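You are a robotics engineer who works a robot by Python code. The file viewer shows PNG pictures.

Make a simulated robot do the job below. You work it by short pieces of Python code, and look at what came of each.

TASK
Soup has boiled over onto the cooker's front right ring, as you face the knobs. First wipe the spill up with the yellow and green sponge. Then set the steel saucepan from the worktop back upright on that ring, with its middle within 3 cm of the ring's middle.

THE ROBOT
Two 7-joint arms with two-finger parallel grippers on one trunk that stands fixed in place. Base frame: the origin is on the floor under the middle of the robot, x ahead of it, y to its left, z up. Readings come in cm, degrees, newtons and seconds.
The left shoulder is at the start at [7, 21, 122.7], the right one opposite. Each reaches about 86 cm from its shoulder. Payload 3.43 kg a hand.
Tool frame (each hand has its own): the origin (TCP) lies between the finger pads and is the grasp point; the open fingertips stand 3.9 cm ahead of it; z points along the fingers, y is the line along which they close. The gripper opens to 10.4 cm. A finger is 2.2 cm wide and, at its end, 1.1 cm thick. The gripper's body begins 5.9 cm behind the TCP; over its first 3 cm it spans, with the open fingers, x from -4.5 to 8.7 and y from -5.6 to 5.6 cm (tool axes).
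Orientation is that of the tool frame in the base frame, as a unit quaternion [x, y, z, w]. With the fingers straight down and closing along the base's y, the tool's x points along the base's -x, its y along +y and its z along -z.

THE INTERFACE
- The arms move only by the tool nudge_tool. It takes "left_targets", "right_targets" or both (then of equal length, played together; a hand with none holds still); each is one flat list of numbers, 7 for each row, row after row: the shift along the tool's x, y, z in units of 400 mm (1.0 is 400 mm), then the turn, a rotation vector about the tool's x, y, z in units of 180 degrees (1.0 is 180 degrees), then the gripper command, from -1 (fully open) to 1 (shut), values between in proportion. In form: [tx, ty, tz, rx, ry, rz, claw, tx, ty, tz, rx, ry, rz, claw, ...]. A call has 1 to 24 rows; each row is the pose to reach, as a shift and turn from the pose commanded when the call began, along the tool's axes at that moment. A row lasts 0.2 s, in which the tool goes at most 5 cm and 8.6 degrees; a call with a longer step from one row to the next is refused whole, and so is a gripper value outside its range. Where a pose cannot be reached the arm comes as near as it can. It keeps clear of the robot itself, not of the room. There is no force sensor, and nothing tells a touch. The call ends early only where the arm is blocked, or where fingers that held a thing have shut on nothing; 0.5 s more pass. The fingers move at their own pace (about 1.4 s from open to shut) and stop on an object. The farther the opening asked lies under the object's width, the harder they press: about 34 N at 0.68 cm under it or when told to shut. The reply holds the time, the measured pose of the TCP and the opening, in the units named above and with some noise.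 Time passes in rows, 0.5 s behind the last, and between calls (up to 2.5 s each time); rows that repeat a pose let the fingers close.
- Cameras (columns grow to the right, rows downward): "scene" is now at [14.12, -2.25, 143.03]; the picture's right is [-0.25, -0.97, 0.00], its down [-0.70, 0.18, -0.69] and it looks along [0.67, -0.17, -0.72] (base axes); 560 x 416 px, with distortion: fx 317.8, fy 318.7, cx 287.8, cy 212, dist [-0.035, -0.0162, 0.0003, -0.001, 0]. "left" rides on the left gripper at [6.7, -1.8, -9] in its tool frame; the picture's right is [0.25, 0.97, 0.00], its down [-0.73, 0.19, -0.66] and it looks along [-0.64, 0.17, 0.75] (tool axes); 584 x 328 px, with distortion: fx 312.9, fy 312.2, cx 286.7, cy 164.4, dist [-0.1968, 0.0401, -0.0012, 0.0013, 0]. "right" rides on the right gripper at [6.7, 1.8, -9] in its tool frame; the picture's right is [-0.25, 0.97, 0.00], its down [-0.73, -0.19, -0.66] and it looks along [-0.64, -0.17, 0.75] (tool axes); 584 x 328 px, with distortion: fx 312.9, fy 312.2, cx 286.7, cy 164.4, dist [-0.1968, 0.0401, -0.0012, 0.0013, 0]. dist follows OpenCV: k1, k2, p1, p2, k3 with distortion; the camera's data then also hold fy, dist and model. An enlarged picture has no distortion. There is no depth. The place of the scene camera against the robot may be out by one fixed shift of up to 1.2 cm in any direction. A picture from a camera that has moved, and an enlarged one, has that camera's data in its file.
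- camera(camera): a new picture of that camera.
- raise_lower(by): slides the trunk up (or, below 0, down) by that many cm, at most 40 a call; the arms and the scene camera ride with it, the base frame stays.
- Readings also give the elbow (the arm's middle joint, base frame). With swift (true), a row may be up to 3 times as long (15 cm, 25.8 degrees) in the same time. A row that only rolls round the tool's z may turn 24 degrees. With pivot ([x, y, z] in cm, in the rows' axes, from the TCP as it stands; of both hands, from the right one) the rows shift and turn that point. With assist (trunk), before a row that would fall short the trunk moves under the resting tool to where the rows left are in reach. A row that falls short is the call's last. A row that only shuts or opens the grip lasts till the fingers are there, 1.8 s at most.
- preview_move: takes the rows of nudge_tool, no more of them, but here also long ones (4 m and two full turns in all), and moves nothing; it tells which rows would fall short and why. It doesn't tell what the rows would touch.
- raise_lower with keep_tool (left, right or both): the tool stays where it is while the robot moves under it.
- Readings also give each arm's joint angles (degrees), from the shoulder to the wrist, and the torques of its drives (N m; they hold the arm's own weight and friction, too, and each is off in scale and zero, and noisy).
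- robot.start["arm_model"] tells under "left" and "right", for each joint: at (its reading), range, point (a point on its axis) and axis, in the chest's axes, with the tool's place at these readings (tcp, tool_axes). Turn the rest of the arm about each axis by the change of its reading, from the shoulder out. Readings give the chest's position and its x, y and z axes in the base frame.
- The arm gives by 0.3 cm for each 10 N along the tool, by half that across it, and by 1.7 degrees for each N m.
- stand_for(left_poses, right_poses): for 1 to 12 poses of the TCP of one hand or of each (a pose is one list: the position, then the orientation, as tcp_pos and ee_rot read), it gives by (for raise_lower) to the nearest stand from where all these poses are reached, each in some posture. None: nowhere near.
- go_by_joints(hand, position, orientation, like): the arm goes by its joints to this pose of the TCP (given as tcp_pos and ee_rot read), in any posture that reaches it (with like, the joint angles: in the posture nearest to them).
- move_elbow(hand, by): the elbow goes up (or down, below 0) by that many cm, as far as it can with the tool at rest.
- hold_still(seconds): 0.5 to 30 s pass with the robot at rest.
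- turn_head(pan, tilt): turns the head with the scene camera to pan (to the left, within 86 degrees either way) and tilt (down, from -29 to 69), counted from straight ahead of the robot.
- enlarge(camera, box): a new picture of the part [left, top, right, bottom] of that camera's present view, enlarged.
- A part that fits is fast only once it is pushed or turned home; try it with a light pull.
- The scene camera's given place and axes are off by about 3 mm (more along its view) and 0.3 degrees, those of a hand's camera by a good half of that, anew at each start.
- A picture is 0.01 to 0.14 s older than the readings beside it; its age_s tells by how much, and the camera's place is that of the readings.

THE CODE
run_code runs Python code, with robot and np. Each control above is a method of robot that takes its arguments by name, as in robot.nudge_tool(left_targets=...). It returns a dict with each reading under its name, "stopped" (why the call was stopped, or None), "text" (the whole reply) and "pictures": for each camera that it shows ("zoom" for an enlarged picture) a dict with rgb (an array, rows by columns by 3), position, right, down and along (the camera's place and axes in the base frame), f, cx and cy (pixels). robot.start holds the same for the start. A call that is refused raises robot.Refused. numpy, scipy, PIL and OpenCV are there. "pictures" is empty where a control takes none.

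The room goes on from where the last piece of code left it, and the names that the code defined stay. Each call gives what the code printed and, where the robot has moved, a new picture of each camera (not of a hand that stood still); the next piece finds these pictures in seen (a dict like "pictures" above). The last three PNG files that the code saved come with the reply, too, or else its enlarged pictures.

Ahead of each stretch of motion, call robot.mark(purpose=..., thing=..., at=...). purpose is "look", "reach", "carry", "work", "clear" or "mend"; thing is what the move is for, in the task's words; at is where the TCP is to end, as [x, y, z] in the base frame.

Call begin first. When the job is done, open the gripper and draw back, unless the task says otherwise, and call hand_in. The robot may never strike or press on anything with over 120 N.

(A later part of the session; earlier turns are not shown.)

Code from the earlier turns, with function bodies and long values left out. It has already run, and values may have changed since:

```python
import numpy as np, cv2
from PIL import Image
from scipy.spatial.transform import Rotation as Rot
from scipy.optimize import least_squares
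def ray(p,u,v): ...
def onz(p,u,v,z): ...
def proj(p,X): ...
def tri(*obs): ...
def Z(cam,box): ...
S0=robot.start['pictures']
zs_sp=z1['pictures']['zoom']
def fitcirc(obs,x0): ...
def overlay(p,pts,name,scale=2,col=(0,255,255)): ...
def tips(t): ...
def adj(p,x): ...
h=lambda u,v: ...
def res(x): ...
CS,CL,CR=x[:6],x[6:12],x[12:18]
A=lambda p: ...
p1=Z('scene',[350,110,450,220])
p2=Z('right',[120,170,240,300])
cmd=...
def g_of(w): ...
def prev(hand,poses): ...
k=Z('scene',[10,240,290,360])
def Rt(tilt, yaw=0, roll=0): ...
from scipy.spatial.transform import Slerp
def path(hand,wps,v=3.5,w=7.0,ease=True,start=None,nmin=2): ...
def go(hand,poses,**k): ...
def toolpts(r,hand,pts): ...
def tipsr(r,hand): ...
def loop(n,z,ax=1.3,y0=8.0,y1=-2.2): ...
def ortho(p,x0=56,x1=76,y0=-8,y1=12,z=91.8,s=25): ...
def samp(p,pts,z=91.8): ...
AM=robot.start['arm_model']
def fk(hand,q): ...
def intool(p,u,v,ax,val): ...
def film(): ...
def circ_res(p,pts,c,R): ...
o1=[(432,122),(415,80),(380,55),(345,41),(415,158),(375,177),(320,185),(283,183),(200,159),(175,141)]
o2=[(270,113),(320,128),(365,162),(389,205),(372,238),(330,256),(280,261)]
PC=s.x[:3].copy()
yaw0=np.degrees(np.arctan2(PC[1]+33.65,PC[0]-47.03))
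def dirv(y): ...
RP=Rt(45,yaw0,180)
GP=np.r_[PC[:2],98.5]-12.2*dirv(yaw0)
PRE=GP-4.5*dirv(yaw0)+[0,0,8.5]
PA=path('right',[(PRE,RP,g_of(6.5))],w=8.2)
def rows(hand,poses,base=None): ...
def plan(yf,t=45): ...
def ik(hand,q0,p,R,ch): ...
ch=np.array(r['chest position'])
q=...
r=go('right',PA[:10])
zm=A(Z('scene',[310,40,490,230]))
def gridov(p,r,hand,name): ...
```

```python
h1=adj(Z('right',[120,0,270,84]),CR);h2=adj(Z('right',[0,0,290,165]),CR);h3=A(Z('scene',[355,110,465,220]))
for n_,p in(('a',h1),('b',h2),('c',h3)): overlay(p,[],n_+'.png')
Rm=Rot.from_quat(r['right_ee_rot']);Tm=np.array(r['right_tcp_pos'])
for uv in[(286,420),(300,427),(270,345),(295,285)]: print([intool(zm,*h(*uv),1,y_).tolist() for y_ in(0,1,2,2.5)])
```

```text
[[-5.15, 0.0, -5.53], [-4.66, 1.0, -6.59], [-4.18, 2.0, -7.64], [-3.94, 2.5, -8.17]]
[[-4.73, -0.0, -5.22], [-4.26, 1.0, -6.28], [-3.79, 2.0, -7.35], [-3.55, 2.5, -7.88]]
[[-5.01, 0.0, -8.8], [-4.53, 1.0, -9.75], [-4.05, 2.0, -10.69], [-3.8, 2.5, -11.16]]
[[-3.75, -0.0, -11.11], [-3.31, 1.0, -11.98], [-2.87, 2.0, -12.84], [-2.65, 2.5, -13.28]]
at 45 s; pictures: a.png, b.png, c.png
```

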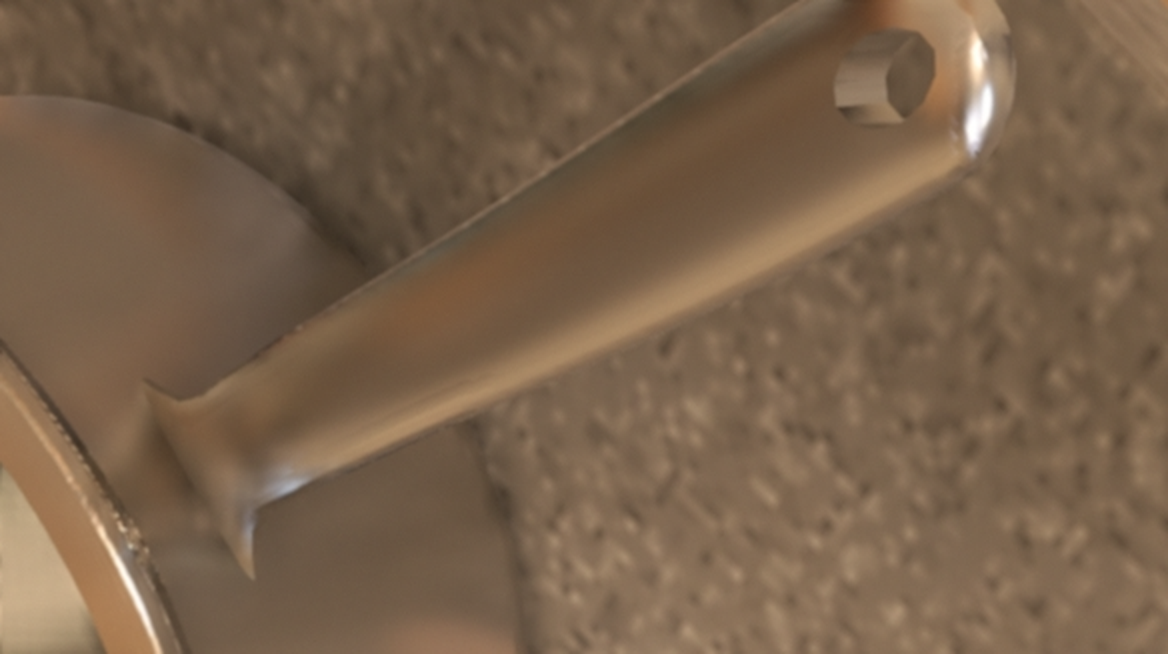

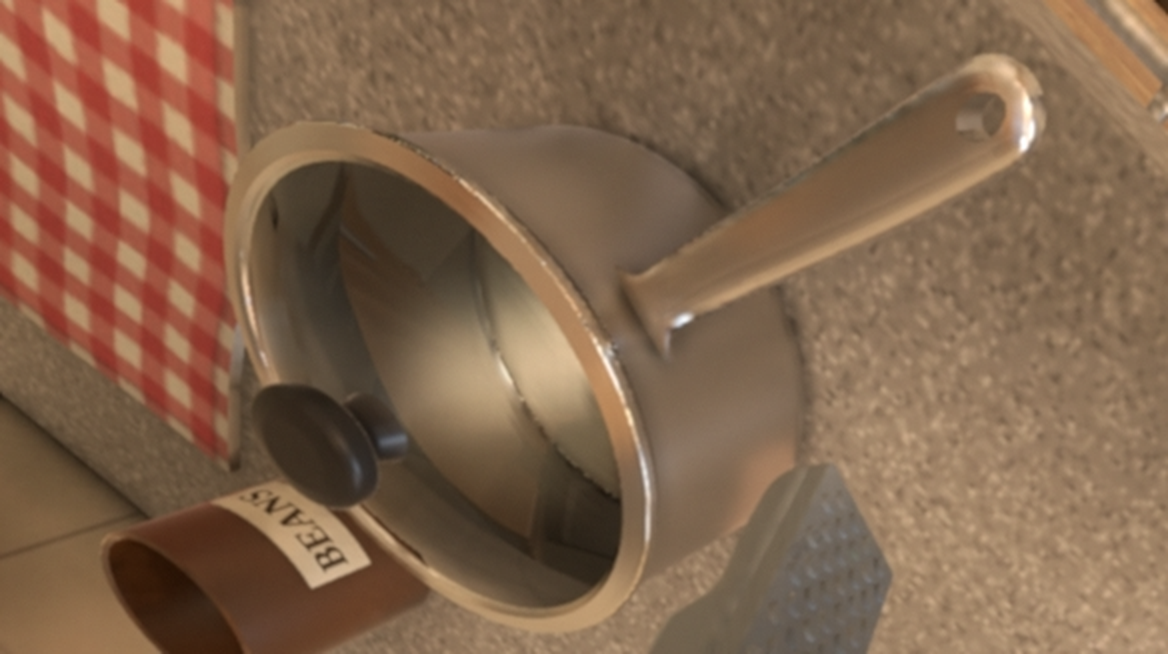

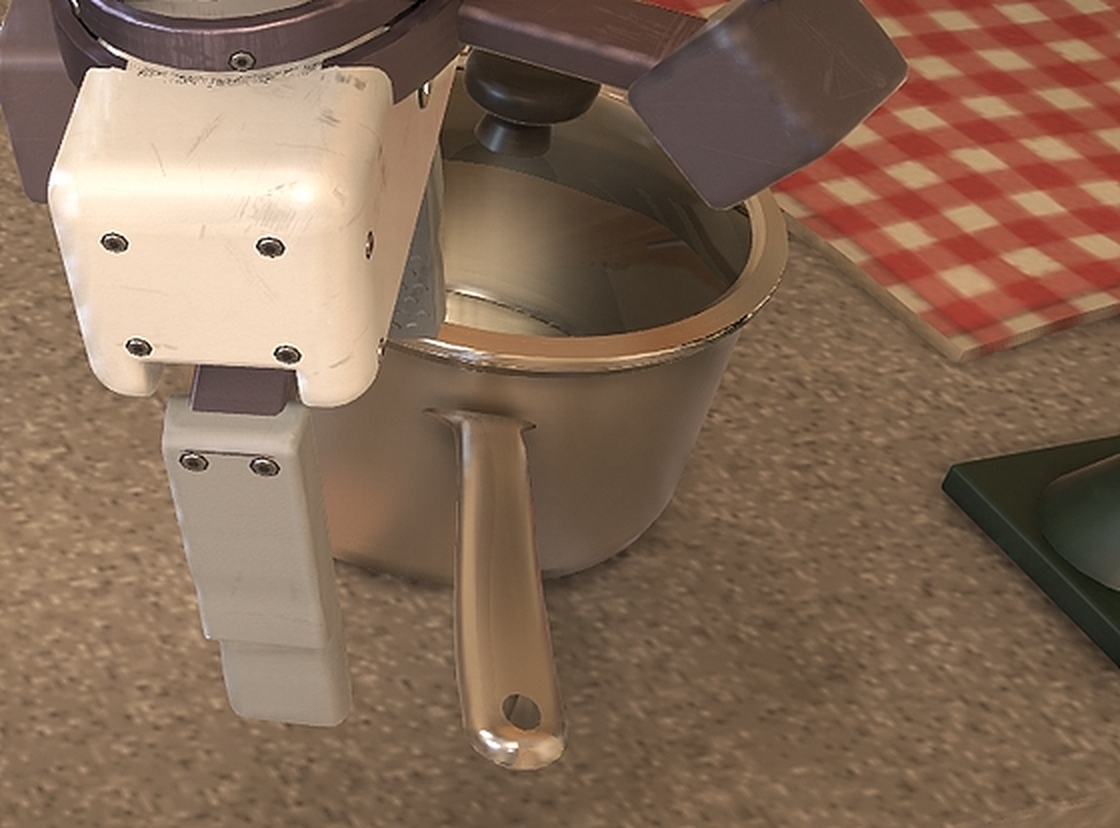

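```python
hole=tri((h1,*h(885,78)),(h3,*h(521,712)));ra=tri((h1,*h(143,378)),(h3,*h(537,427)));rb=tri((h1,*h(254,580)),(h3,*h(423,411)))
print(hole,ra,rb)
H=lambda L:[h(*a) for a in L]
r2=H([(223,240),(250,152),(320,121),(420,150),(520,232),(610,345),(652,470),(640,580),(555,632),(450,598)]);r3=H([(789,245),(775,200),(760,305),(690,352),(560,375),(460,367),(400,347)])
s=least_squares(lambda x:circ_res(h2,r2,x[:3],x[3])+circ_res(h3,r3,x[:3],x[3])+circ_res(A(p1),o1,x[:3],x[3])+circ_res(adj(p2,CR),o2,x[:3],x[3]),[68,-44,101,8]);print(s.x.round(2),s.fun.round(2));PC=s.x[:3].copy();RIM=s.x[3]
root=(ra[0]+rb[0])/2;d=root-hole[0];print('yaw',np.degrees(np.arctan2(d[1],d[0])),'via centre',np.degrees(np.arctan2(*(PC-hole[0])[1::-1])),'slope',np.degrees(np.arctan2(-d[2],np.hypot(*d[:2]))))
b2=H([(580,126),(660,152),(715,200),(790,320),(803,400)]);b3=H([(340,558),(440,578),(560,574),(620,552),(660,515)])
s2=least_squares(lambda x:circ_res(h2,b2,x[:3],x[3])+circ_res(h3,b3,x[:3],x[3])+circ_res(A(p1),[(131,205),(150,245),(190,272)],x[:3],x[3]),[69,-45,91,8]);print('base',s2.x.round(2),s2.fun.round(2))
yaw0=np.degrees(np.arctan2(d[1],d[0]));ev=dirv(yaw0);nv=np.array([-ev[1],ev[0],0])
def onplane(p,u,v,off=0):
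    o,dd=ray(p,u,v);X=o+dd*((root+off*nv-o)@nv)/(dd@nv);return np.round([(PC-X)@ev,X[2]],2)
print('axis',[onplane(h1,*h((a[0]+b[0])/2,(a[1]+b[1])/2)) for a,b in[((220,383),(278,502)),((340,300),(408,442)),((480,213),(556,376)),((630,115),(718,308)),((780,14),(880,224))]])
w1=adj(Z('right',[280,0,440,180]),CR);w2=A(Z('scene',[255,215,365,297]))
overlay(w1,[],'a.png');overlay(w2,[],'b.png')
```

```text
(array([ 48.28, -34.03, 100.81]), [0.07, 0.07]) (array([ 61.75, -42.83,  97.95]), [0.12, 0.12]) (array([ 63.17, -39.73,  98.11]), [0.11, 0.11])
[ 70.6  -45.49 100.12   9.23] [ 0.07 -0.18 -0.31 -0.3  -0.32  0.33  0.16 -0.05  0.02  0.13  0.04  0.03
 -0.07  0.07  0.3   0.42  0.22  0.03  0.23  0.17  0.01  0.07  0.05  0.16
  0.22  0.28  0.07 -0.06 -0.02 -0.61 -0.38 -0.15  0.02  0.31]
yaw -27.079910934032025 via centre -27.185198519251273 slope 9.901683355819678
base [ 70.09 -45.25  91.11   8.29] [-0.03  0.   -0.1   0.1  -0.02 -0.   -0.12 -0.    0.07  0.11 -0.08  0.06
  0.05]
axis [array([10.9 , 98.42]), array([14.35, 98.89]), array([17.45, 98.96]), array([20.48, 99.02]), array([23.58, 99.68])]
at 45 s; pictures: a.png, b.png
```

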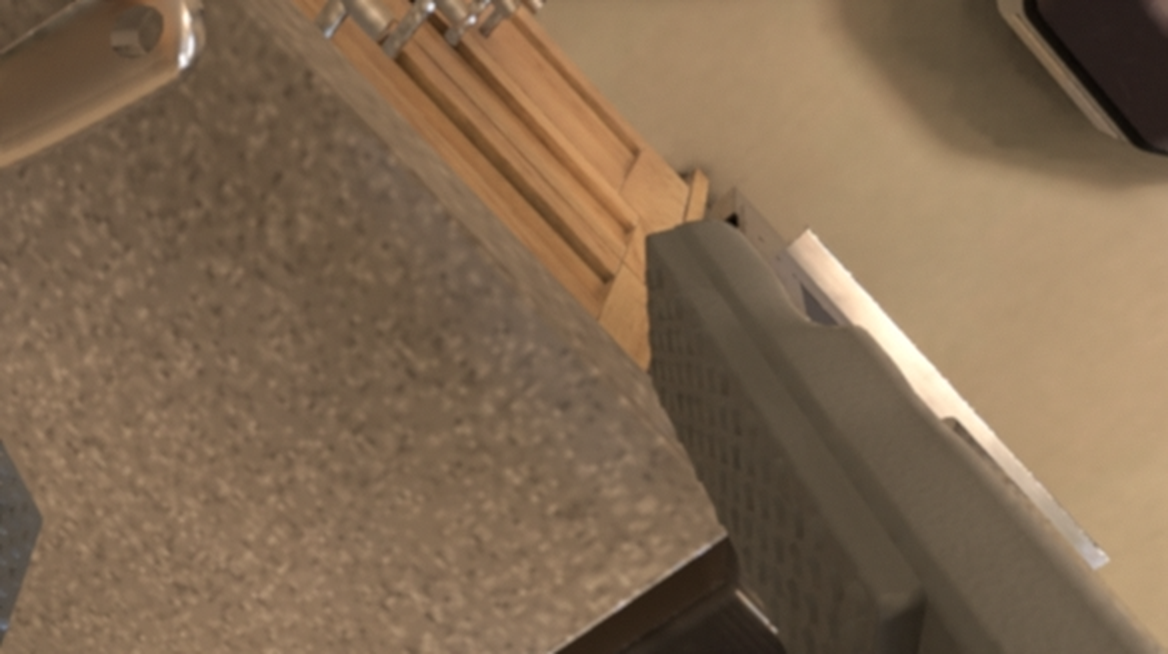

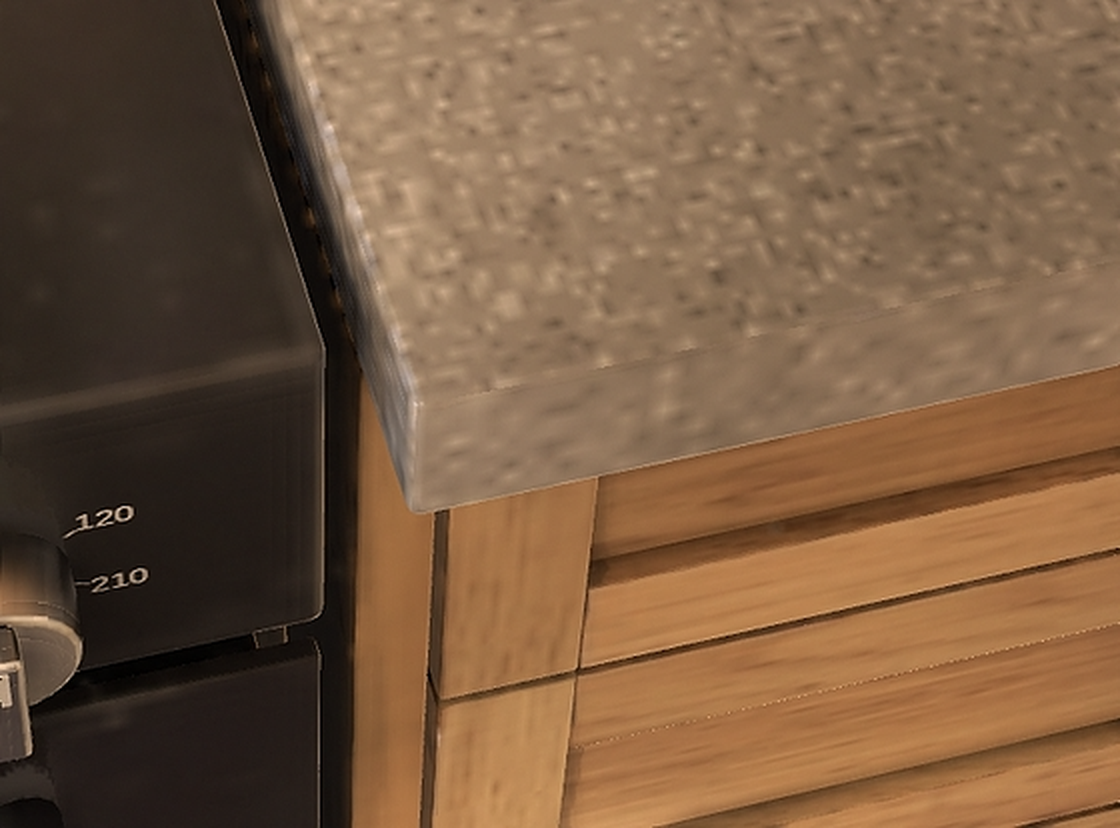

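```python
print('worktop corner',tri((w1,*h(722,538)),(w2,*h(415,404))))
PC=np.array([70.3,-45.33,100.3]);yaw0=-27.1;ev=dirv(yaw0)
RP=Rt(37,yaw0,180)
GP=np.r_[PC[:2],97.9]-12.0*ev
PRE=GP-3.2*ev+[0,0,6.0];print(GP,PRE)
p0,R0,g0=cmd['right'];ang=np.degrees((R0.inv()*RP).magnitude())
vel=np.r_[0.5,np.ones(10),0.85,0.65,0.4,0.15];u=np.minimum(np.cumsum(vel)/vel.sum(),1);print(ang,ang/vel.sum())
S=Slerp([0,1],Rot.concatenate([R0,RP]))
P=[(p0+(PRE-p0)*np.array([a,a,a**1.6]),S(a),g0+(g_of(5.5)-g0)*a) for a in u]
prev('right',P)
robot.mark(purpose='reach',thing='steel saucepan',at=GP.round(1).tolist())
r=go('right',P)
```

```text
worktop corner (array([ 49.68, -13.  ,  90.51]), [0.36, 0.36])
[ 59.61744634 -39.86346111  97.9       ] [ 56.76876537 -38.40571741 103.9       ]
96.99851567686376 7.728965392578785
every row is in reach
stopped None | t 49.2 | cmd [ 56.77 -38.41 103.9 ] meas [56.53, -38.3, 103.98] rot err [ 0.07 -0.1   0.23] open 5.49
 q [121.1, 52.3, -126.7, 112.3, -68.0, -23.9, -7.1] tau [17.06, -6.76, 6.66, -2.24, 0.29, -0.64, 0.04] elbow [28.27, -47.15, 133.13] chest [0.43, 0.06, 122.78]
at 49 s; pictures: scene, right
```

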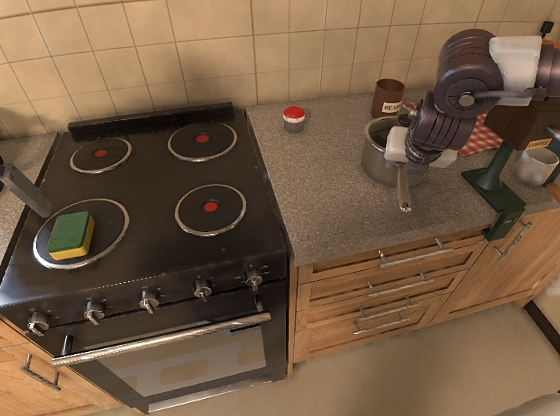

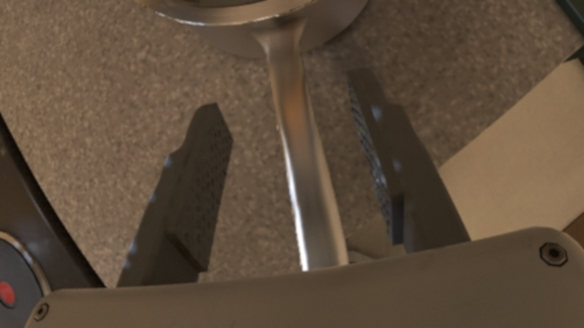

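```python
R2=adj(seen['right'],CR);ev=dirv(yaw0);nv=np.array([-ev[1],ev[0],0])
def hp(d_,off,z): return np.r_[PC[:2],z]-d_*ev+off*nv
pts=[ra[0],rb[0]]+[hp(d_,sg*(0.95+(d_-10)*.028),98+(d_-8.8)*.135) for d_ in(10,12,14,16,18,20) for sg in(-1,1)]
overlay(R2,pts,'a.png')
g1=adj(Z('right',[200,0,380,101]),CR);overlay(g1,[],'b.png')
g2=A(Z('scene',[355,110,465,220]));overlay(g2,list(toolpts(r,'right',[[-4.5,y_,z_] for y_ in(-1.2,1.2) for z_ in(-6.4,-9.7)])),'c.png')
```

```text
at 49 s; pictures: a.png, b.png, c.png
```

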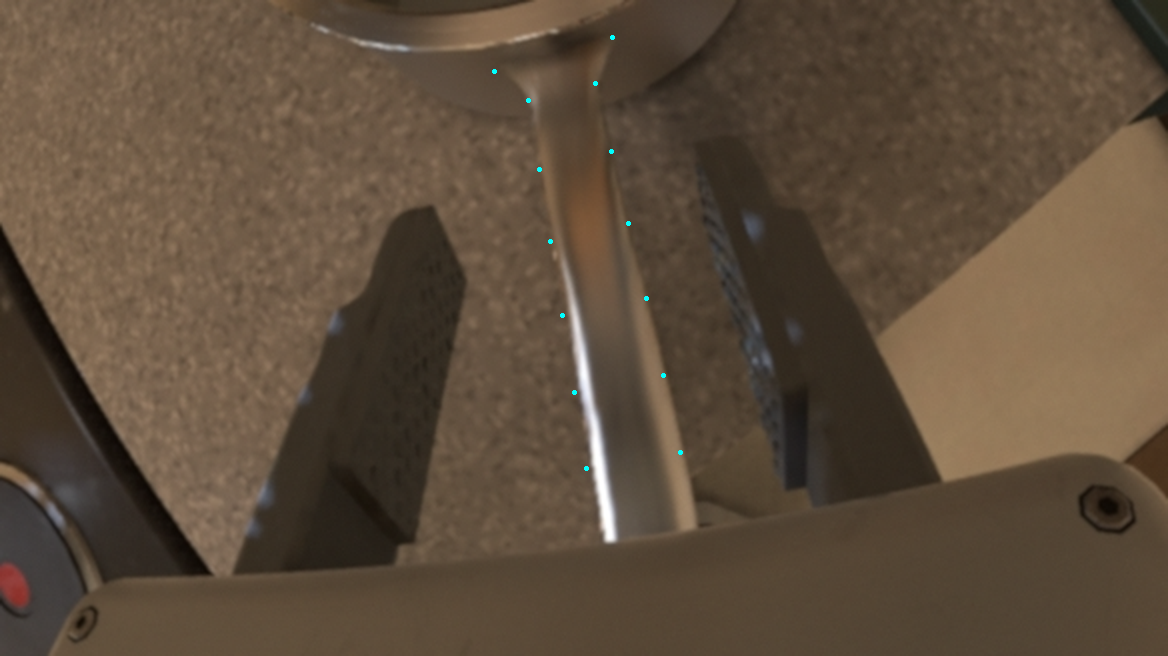

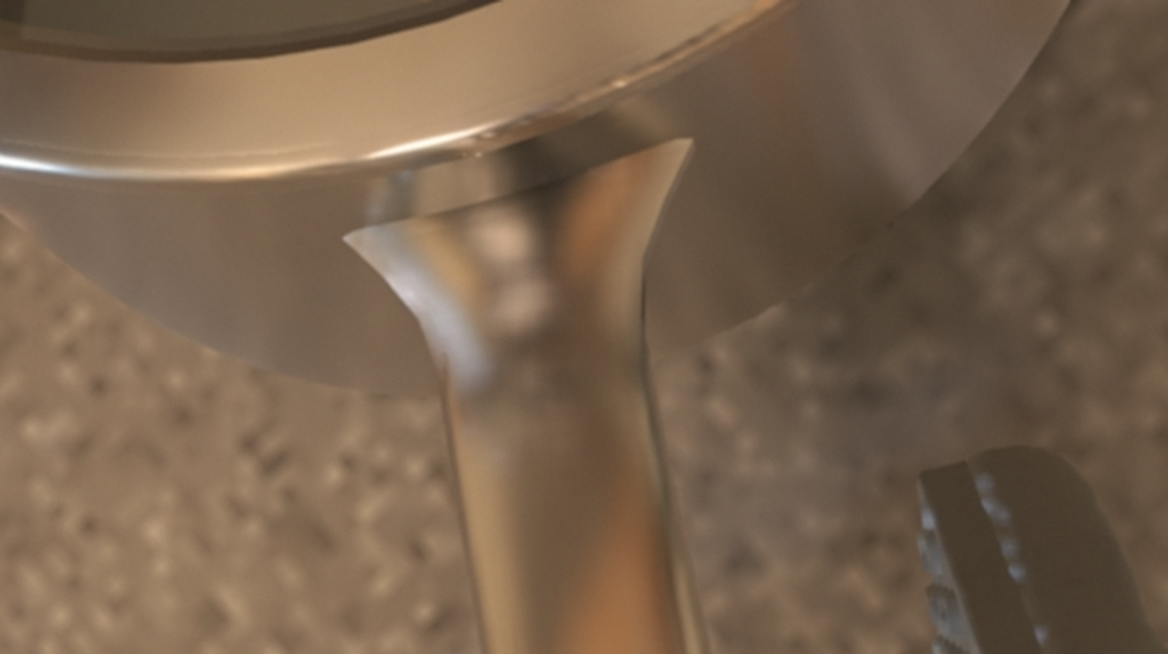

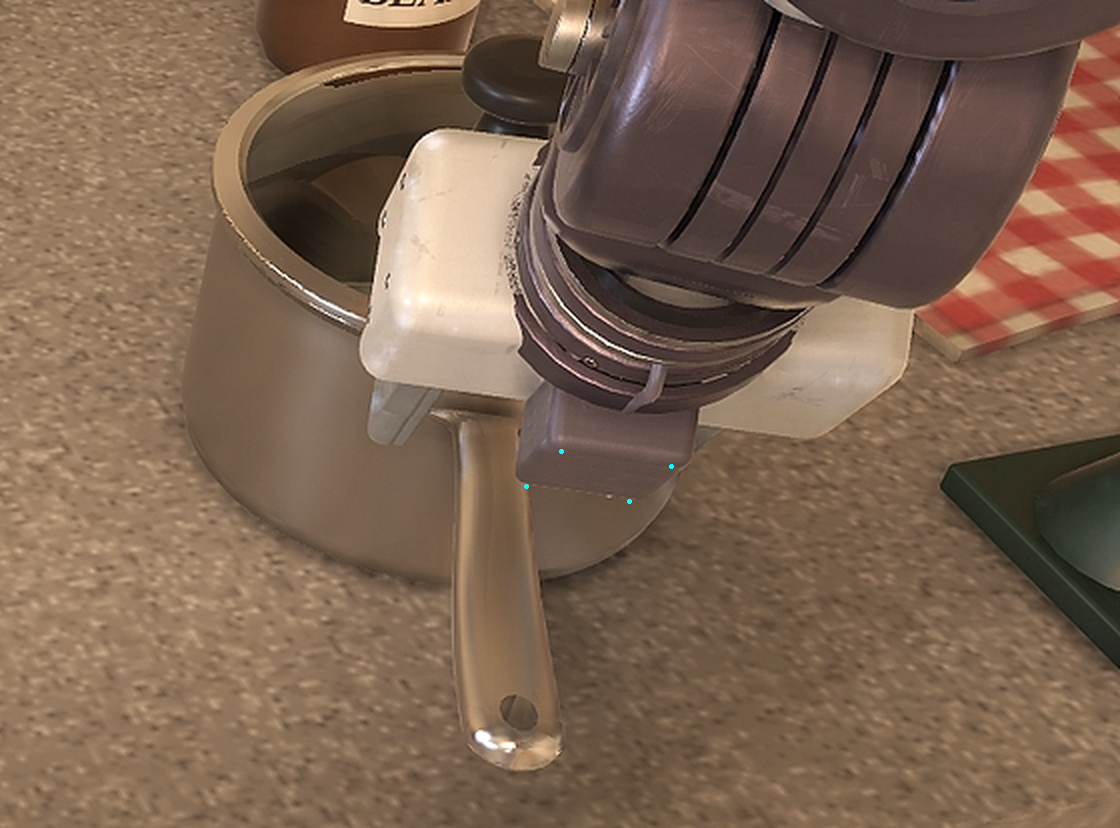

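```python
print(tri((h1,*h(143,378)),(h3,*h(537,427)),(g1,*h(694,139))),tri((h1,*h(254,580)),(h3,*h(423,411)),(g1,*h(343,238))))
GP=hp(11.9,-0.08,97.9)
P=path('right',[(GP,RP,g_of(4.2))],v=1.8)+[(GP,RP,1.0)]
r=go('right',P);r_g=r
g3=A(Z('scene',[355,110,465,220]));overlay(g3,[],'c.png')
```

```text
(array([ 61.77, -42.9 ,  97.89]), [0.17, 0.08, 0.09]) (array([ 63.31, -39.87,  97.93]), [0.16, 0.07, 0.09])
stopped None | t 51.4 | cmd [ 59.67 -39.98  97.9 ] meas [59.63, -39.84, 97.83] rot err [-0.06 -0.18  0.19] open 2.02
 q [108.9, 52.3, -124.0, 102.3, -59.1, -28.5, -16.8] tau [18.35, -4.65, 7.09, -2.15, 0.57, -0.83, 0.02] elbow [30.0, -47.52, 128.99] chest [0.45, 0.06, 122.76]
at 51 s; pictures: scene, right, c.png
```

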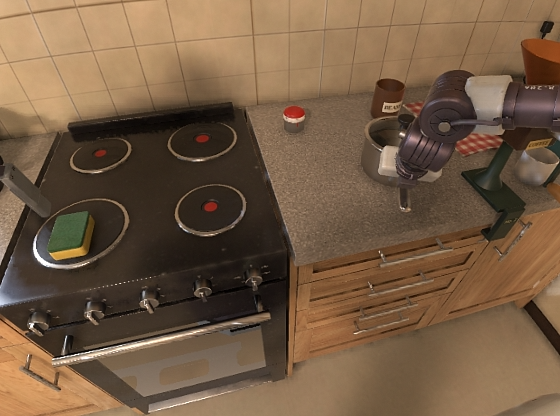

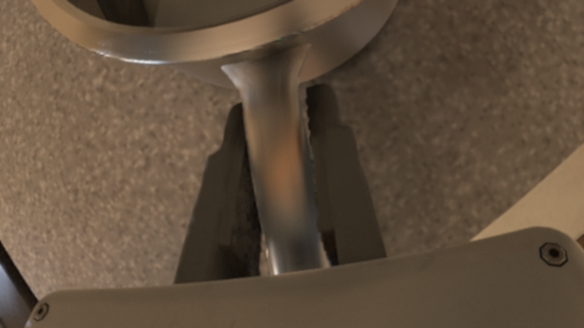

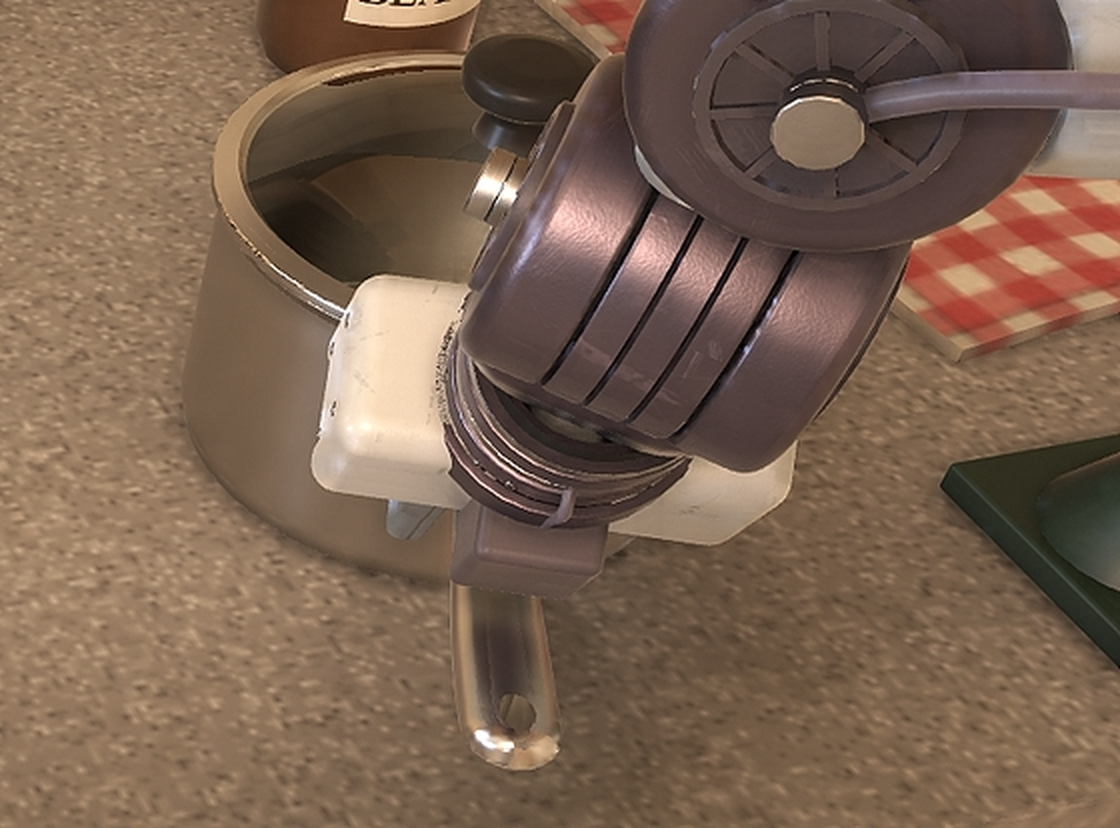

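```python
Rg=adj(seen['right'],CR);gz=adj(Z('right',[130,0,370,135]),CR)
robot.mark(purpose='carry',thing='steel saucepan',at=[57.6,-6.4,99.3])
R1=Rt(40,yaw0,180)
P=path('right',[(GP+[-0.2,0.4,5.0],R1,1.0)],v=1.3)
r=go('right',P)
g4=A(Z('scene',[345,90,475,220]));overlay(g4,[],'c.png');gz2=adj(Z('right',[130,0,370,135]),CR)
Image.fromarray(np.vstack([gz['rgb'],gz2['rgb']])).save('b.png')
```

```text
stopped None | t 53.3 | cmd [ 59.47 -39.58 102.9 ] meas [59.42, -39.42, 102.81] rot err [ 0.02 -0.55 -0.05] open 2.02
 q [114.6, 53.1, -121.6, 106.3, -66.0, -28.0, -13.7] tau [22.85, -5.62, 9.92, -3.16, 1.06, -2.73, 0.05] elbow [29.09, -47.93, 131.29] chest [0.7, -0.16, 122.65]
at 53 s; pictures: scene, right, c.png, b.png
```

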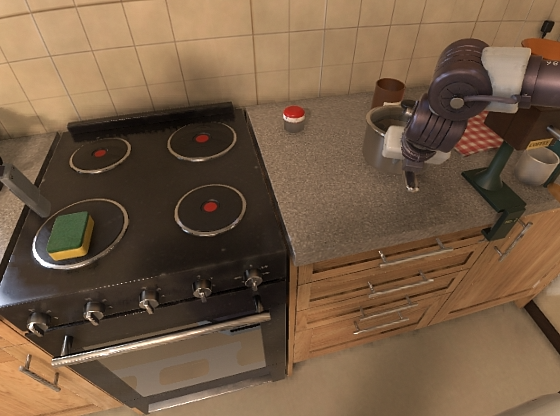

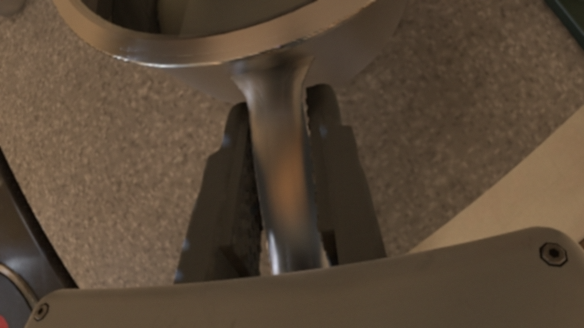

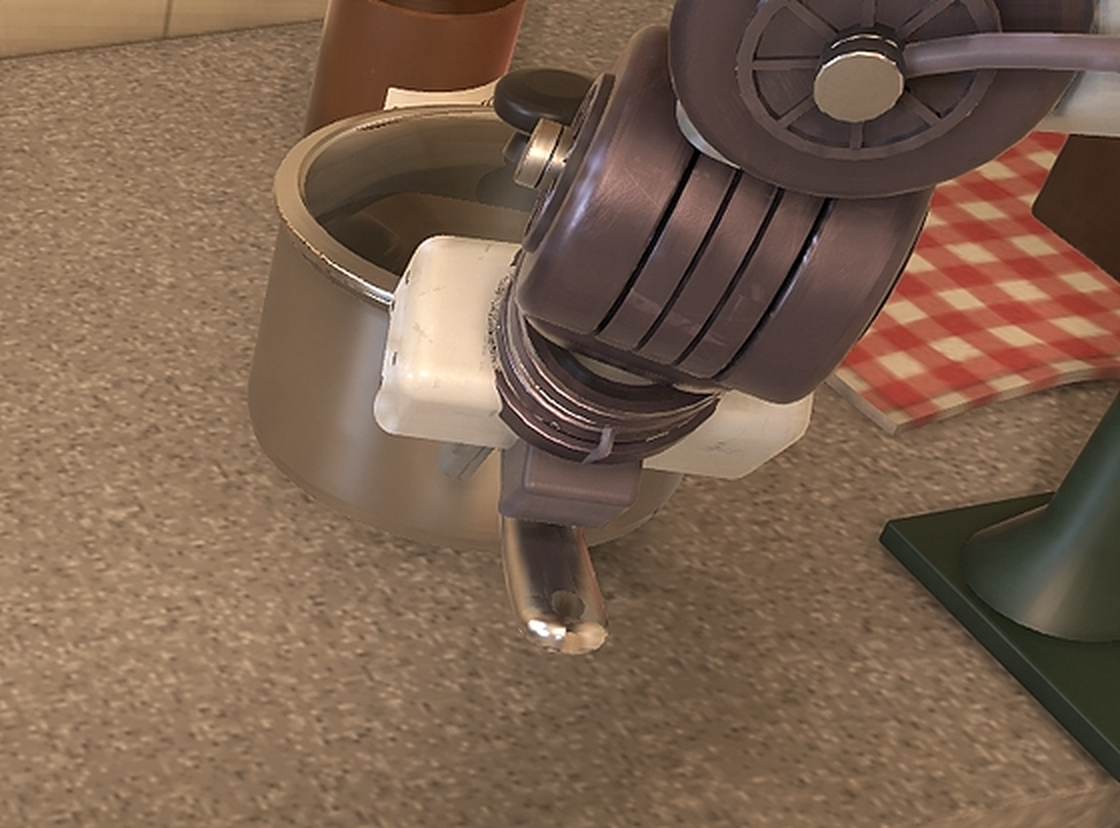

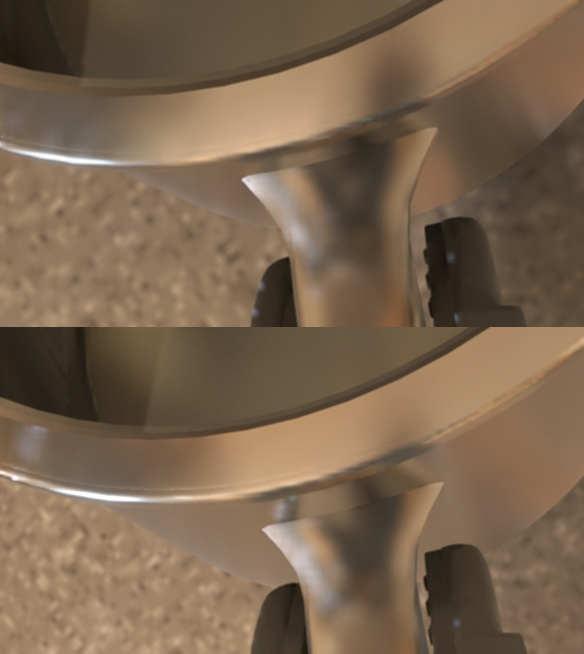

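```python
# pan frame: origin rim centre, x along ev (away from the handle), z up
def rimres(p,pts,c,R,rad):
    n=R.apply([0,0,1]);o=[]
    for u,v in pts:
        a,d=ray(p,u,v);X=a+d*((c-a)@n)/(d@n);o.append(np.linalg.norm(X-c)-rad)
    return o
def ptres(p,uv,X):
    a,d=ray(p,*uv);return list(np.cross(X-a,d))
rim_g3=H([(211,185),(228,120),(290,73),(390,52),(230,243),(280,289),(330,317)]);rim_gz=[(5,150),(120,168),(250,159),(400,118),(500,66),(575,10)]
s=least_squares(lambda x:circ_res(g3,rim_g3,x[:3],x[3])+circ_res(h3,r3,x[:3],x[3])+circ_res(h2,r2,x[:3],x[3])+[.3*a for a in circ_res(gz,rim_gz,x[:3],x[3])],[70,-45,100,9]);print(s.x.round(2),s.fun.round(2))
C0=s.x[:3].copy();RIM=s.x[3];Rp0=Rot.from_euler('z',yaw0,degrees=True)
def snap(p,uv,X):
    a,d=ray(p,*uv);return a+d*((np.array(X)-a)@d)
M={'ra':snap(gz,(437,127),[61.77,-42.9,97.89]),'rb':snap(gz,(242,179),[63.31,-39.87,97.93]),'hole':snap(g3,h(517,712),hole[0]),'knob':snap(g3,h(462,70),C0+[1.3,1.8,6])}
print(M);M={k:Rp0.inv().apply(v-C0) for k,v in M.items()}
def panfit(rims,ptsl,c0,R0):
    def f(x):
        c=x[:3];R=R0*Rot.from_rotvec(np.radians(x[3:]));o=[]
        for p,pts,w in rims:o+=[w*a for a in rimres(p,pts,c,R,RIM)]
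        for p,uv,k,w in ptsl:o+=[w*a for a in ptres(p,uv,c+R.apply(M[k]))]
        return o
    s=least_squares(f,np.r_[c0,0,0,0]);R=R0*Rot.from_rotvec(np.radians(s.x[3:]))
    print('centre',s.x[:3].round(2),'yaw,pitch,roll',R.as_euler('ZYX',degrees=True).round(1),'rms',np.sqrt((s.fun**2).mean()).round(2));return s.x[:3],R
panfit([(g3,rim_g3,.5),(gz,rim_gz,2)],[(gz,(437,127),'ra',4),(gz,(242,179),'rb',4),(g3,h(517,712),'hole',2),(g3,h(462,70),'knob',2)],C0,Rp0)
c1,Rp1=panfit([(g4,H([(274,195),(290,152),(345,117),(440,102),(290,243),(335,283),(385,307)]),.5),(gz2,[(5,154),(130,175),(260,171),(400,133),(500,83),(575,29)],2)],
 [(gz2,(443,155),'ra',4),(gz2,(262,202),'rb',4),(g4,h(567,605),'hole',2),(g4,h(493,95),'knob',2)],C0+[0,0,4],Rp0)
```

```text
[ 70.24 -45.19 100.34   9.12] [-0.19 -0.18 -0.04 -0.01  0.06  0.11  0.09  0.1   0.1  -0.04  0.08  0.28
  0.39  0.2   0.23 -0.07 -0.26 -0.33 -0.43  0.16 -0.02 -0.19 -0.02  0.19
 -0.16 -0.09 -0.02  0.15  0.18  0.12]
{'ra': array([ 61.79964226, -42.88888643,  97.89678694]), 'rb': array([ 63.31458626, -39.92430739,  97.92412834]), 'hole': array([ 48.25150145, -34.04700975, 100.79915307]), 'knob': array([ 70.67326227, -43.26034153, 104.88445897])}
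centre [ 70.23 -45.23 100.3 ] yaw,pitch,roll [-27.2   0.1   0.3] rms 0.07
centre [ 69.85 -44.74 104.14] yaw,pitch,roll [-27.1   3.6  -0.7] rms 0.09
at 53 s; pictures: none, as the robot has not moved
```

```python
relp=Rp1.inv().apply(cmd['right'][0]-c1);relR=Rp1.inv()*cmd['right'][1]
def tcp_for(c,R): return (np.array(c)+R.apply(relp),R*relR,1.0)
YF=45;RZ=lambda a:Rot.from_euler('z',a,degrees=True)
RING=np.array([65.95,2.05])
PP=path('right',[((69.2,-36,106.2),RZ(-14),1),((67.6,-17,107),RZ(16),1),((66.2,-1.5,105.6),RZ(40),1),((*RING,103.6),RZ(YF),1)],v=3.0,start=(c1,Rp1,1))
P=[tcp_for(c,R) for c,R,_ in PP];print(len(P),P[-1][0]);prev('right',P)
robot.mark(purpose='carry',thing='steel saucepan',at=(P[-1][0]-[0,0,1.7]).round(1).tolist())
r=go('right',P)
g5=A(Z('scene',[150,125,320,275]));overlay(g5,[],'c.png');gz3=adj(Z('right',[130,0,370,135]),CR)
Image.fromarray(np.vstack([gz2['rgb'],gz3['rgb']])).save('b.png')
```

```text
21 [ 57.89987669  -6.15517082 101.63693798]
every row is in reach
stopped None | t 58.2 | cmd [ 57.9   -6.16 101.64] meas [57.85, -6.1, 101.57] rot err [-0.2  -0.63 -0.35] open 2.02
 q [103.7, 36.2, -112.8, 111.9, -34.0, -15.5, -64.6] tau [24.63, -1.36, 12.37, -2.08, 3.91, -1.27, 0.02] elbow [36.62, -39.87, 128.93] chest [0.63, 0.07, 122.74]
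at 58 s; pictures: scene, right, c.png, b.png
```

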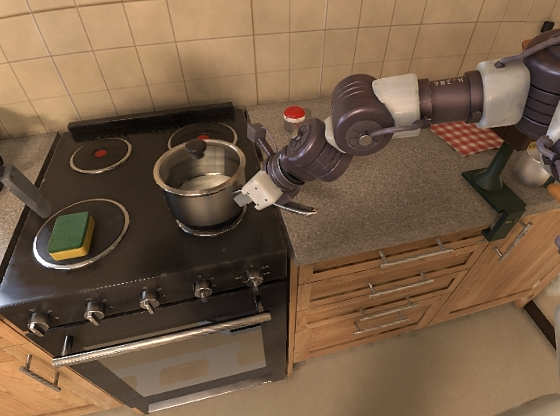

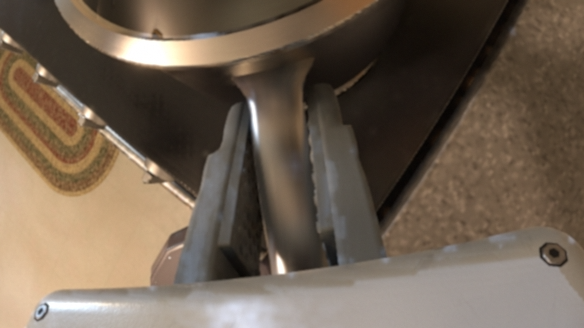

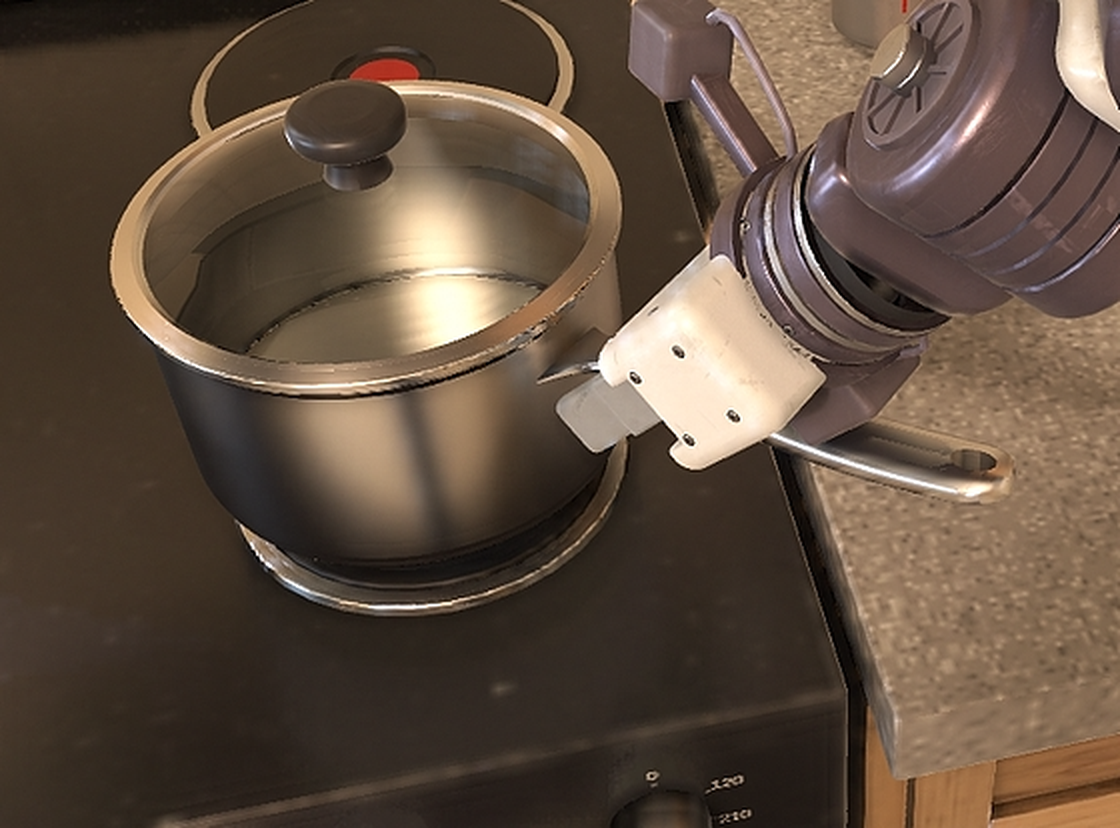

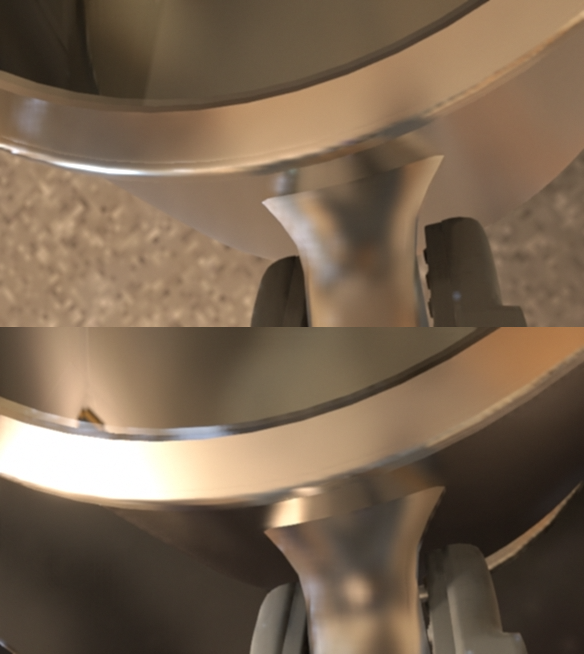

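```python
c2,Rp2=panfit([(g5,H([(109,260),(140,183),(220,124),(440,81),(560,113),(622,200),(590,290),(490,361),(320,398),(190,372),(130,320)]),1),(gz3,[(5,156),(130,178),(260,176),(400,138),(500,88),(575,35)],1.5)],
 [(gz3,(445,159),'ra',4),(gz3,(264,205),'rb',4),(g5,h(973,461),'hole',2),(g5,h(537,383),'rb',2)],np.r_[RING,103.6],RZ(YF))
```

```text
centre [ 66.02   2.29 103.67] yaw,pitch,roll [44.4  0.6  0.2] rms 0.1
at 58 s; pictures: none, as the robot has not moved
```

```python
F=cmd['right'][0]+[-0.05,-0.2,-2.15];RF=cmd['right'][1]
robot.mark(purpose='carry',thing='steel saucepan',at=F.round(1).tolist())
r=go('right',path('right',[(F,RF,1.0)],v=0.7))
g6=A(Z('scene',[150,125,320,275]));overlay(g6,[],'c.png');gz4=adj(Z('right',[130,0,370,135]),CR)
Image.fromarray(np.vstack([gz3['rgb'],gz4['rgb']])).save('b.png')
```

```text
stopped None | t 59.8 | cmd [57.85 -6.36 99.49] meas [57.82, -6.24, 99.42] rot err [ 0.09  0.07 -0.1 ] open 2.02
 q [100.3, 37.0, -113.2, 111.5, -31.1, -17.6, -67.6] tau [24.62, -1.63, 11.54, -1.85, 3.76, -0.86, 0.09] elbow [36.83, -39.95, 126.94] chest [0.59, 0.07, 122.75]
at 60 s; pictures: scene, right, c.png, b.png
```

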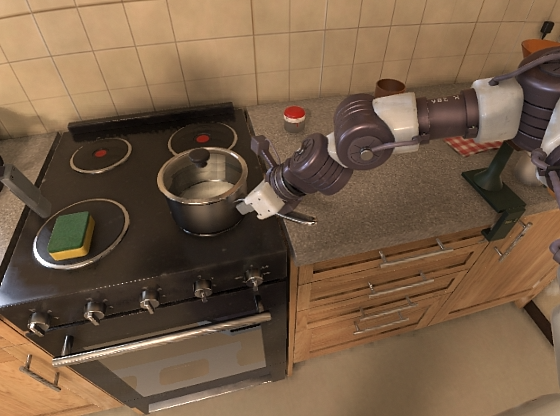

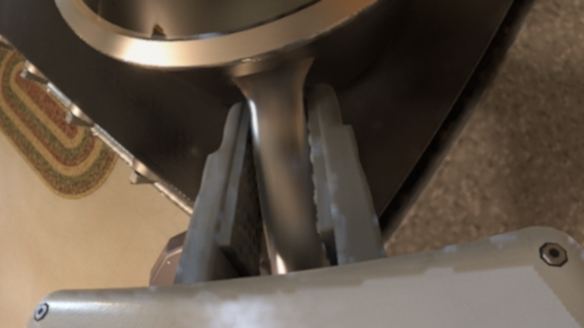

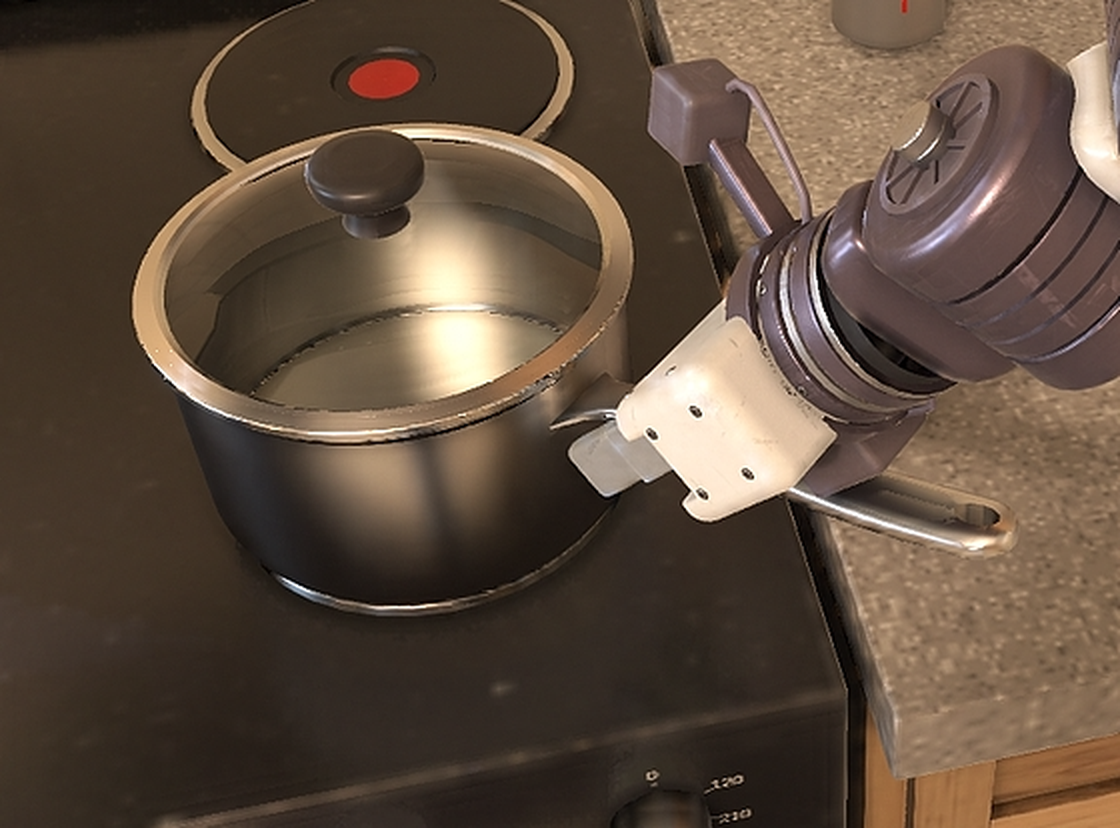

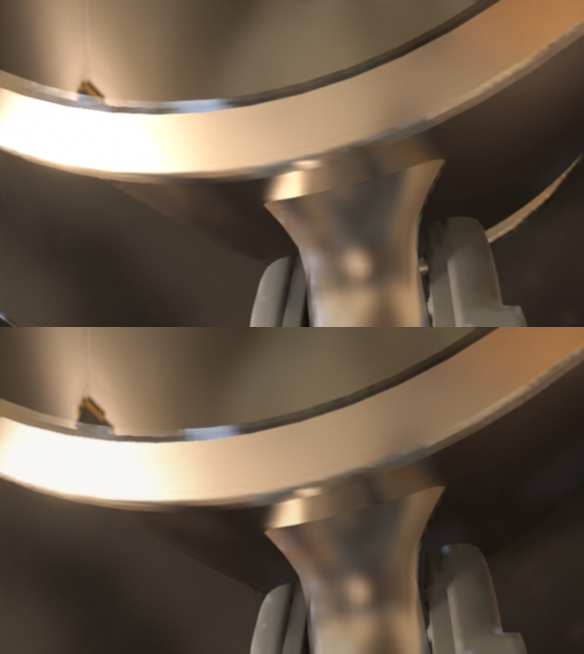

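```python
F=F+[0,0,-0.4]
r=go('right',path('right',[(F,RF,1.0)],v=0.7))
```

```text
stopped None | t 60.6 | cmd [57.85 -6.36 99.09] meas [57.79, -6.27, 99.33] rot err [-0.38  0.93 -0.16] open 2.02
 q [99.7, 37.2, -113.2, 111.6, -30.2, -18.5, -68.4] tau [19.53, -0.86, 8.21, -0.78, 2.13, -0.37, 0.18] elbow [36.29, -40.03, 126.76] chest [0.48, 0.04, 122.69]
at 61 s; pictures: scene
```

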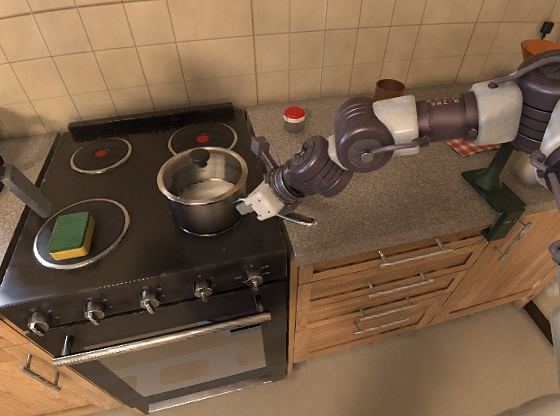

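```python
e2=dirv(YF);END=np.array([47,-18,114.])
st=(F+[0,0,0.4],RF,g_of(4.6))
P=[(F+[0,0,0.3],RF,g_of(2.6)),(F+[0,0,0.4],RF,g_of(4.0)),st]+path('right',[(F-2.6*e2+[0,0,5.5],RF,g_of(6)),(END,RF,-1)],start=st,v=3.2)
prev('right',P)
robot.mark(purpose='clear',thing='steel saucepan',at=END.tolist())
r=go('right',P)
g7=A(Z('scene',[150,125,320,275]))
circ=lambda c,rad,z:[[c[0]+rad*np.cos(a),c[1]+rad*np.sin(a),z] for a in np.linspace(0,2*np.pi,36,endpoint=False)]
overlay(g7,circ(RING,RIM,101.6)+circ(RING,7.96,91.38),'c.png')
Image.fromarray(np.hstack([S0['scene']['rgb'],robot.camera(camera='scene')['pictures']['scene']['rgb']])).save('b.png')
Image.fromarray(np.hstack([k['rgb'] if isinstance(k,dict) else zs_sp['rgb'],Z('scene',[10,240,290,360])['rgb']])).save('a.png')
```

```text
every row is in reach
stopped None | t 64.5 | cmd [ 47. -18. 114.] meas [47.22, -17.79, 114.05] rot err [-0.18 -0.15  0.11] open 10.33
 q [127.6, 62.4, -109.6, 134.4, -49.5, 0.6, -57.3] tau [12.97, -6.21, 6.86, -3.21, 1.54, -0.39, -0.02] elbow [22.34, -50.94, 133.34] chest [0.44, -0.08, 122.79]
at 64 s; pictures: scene, right, c.png, b.png, a.png
```

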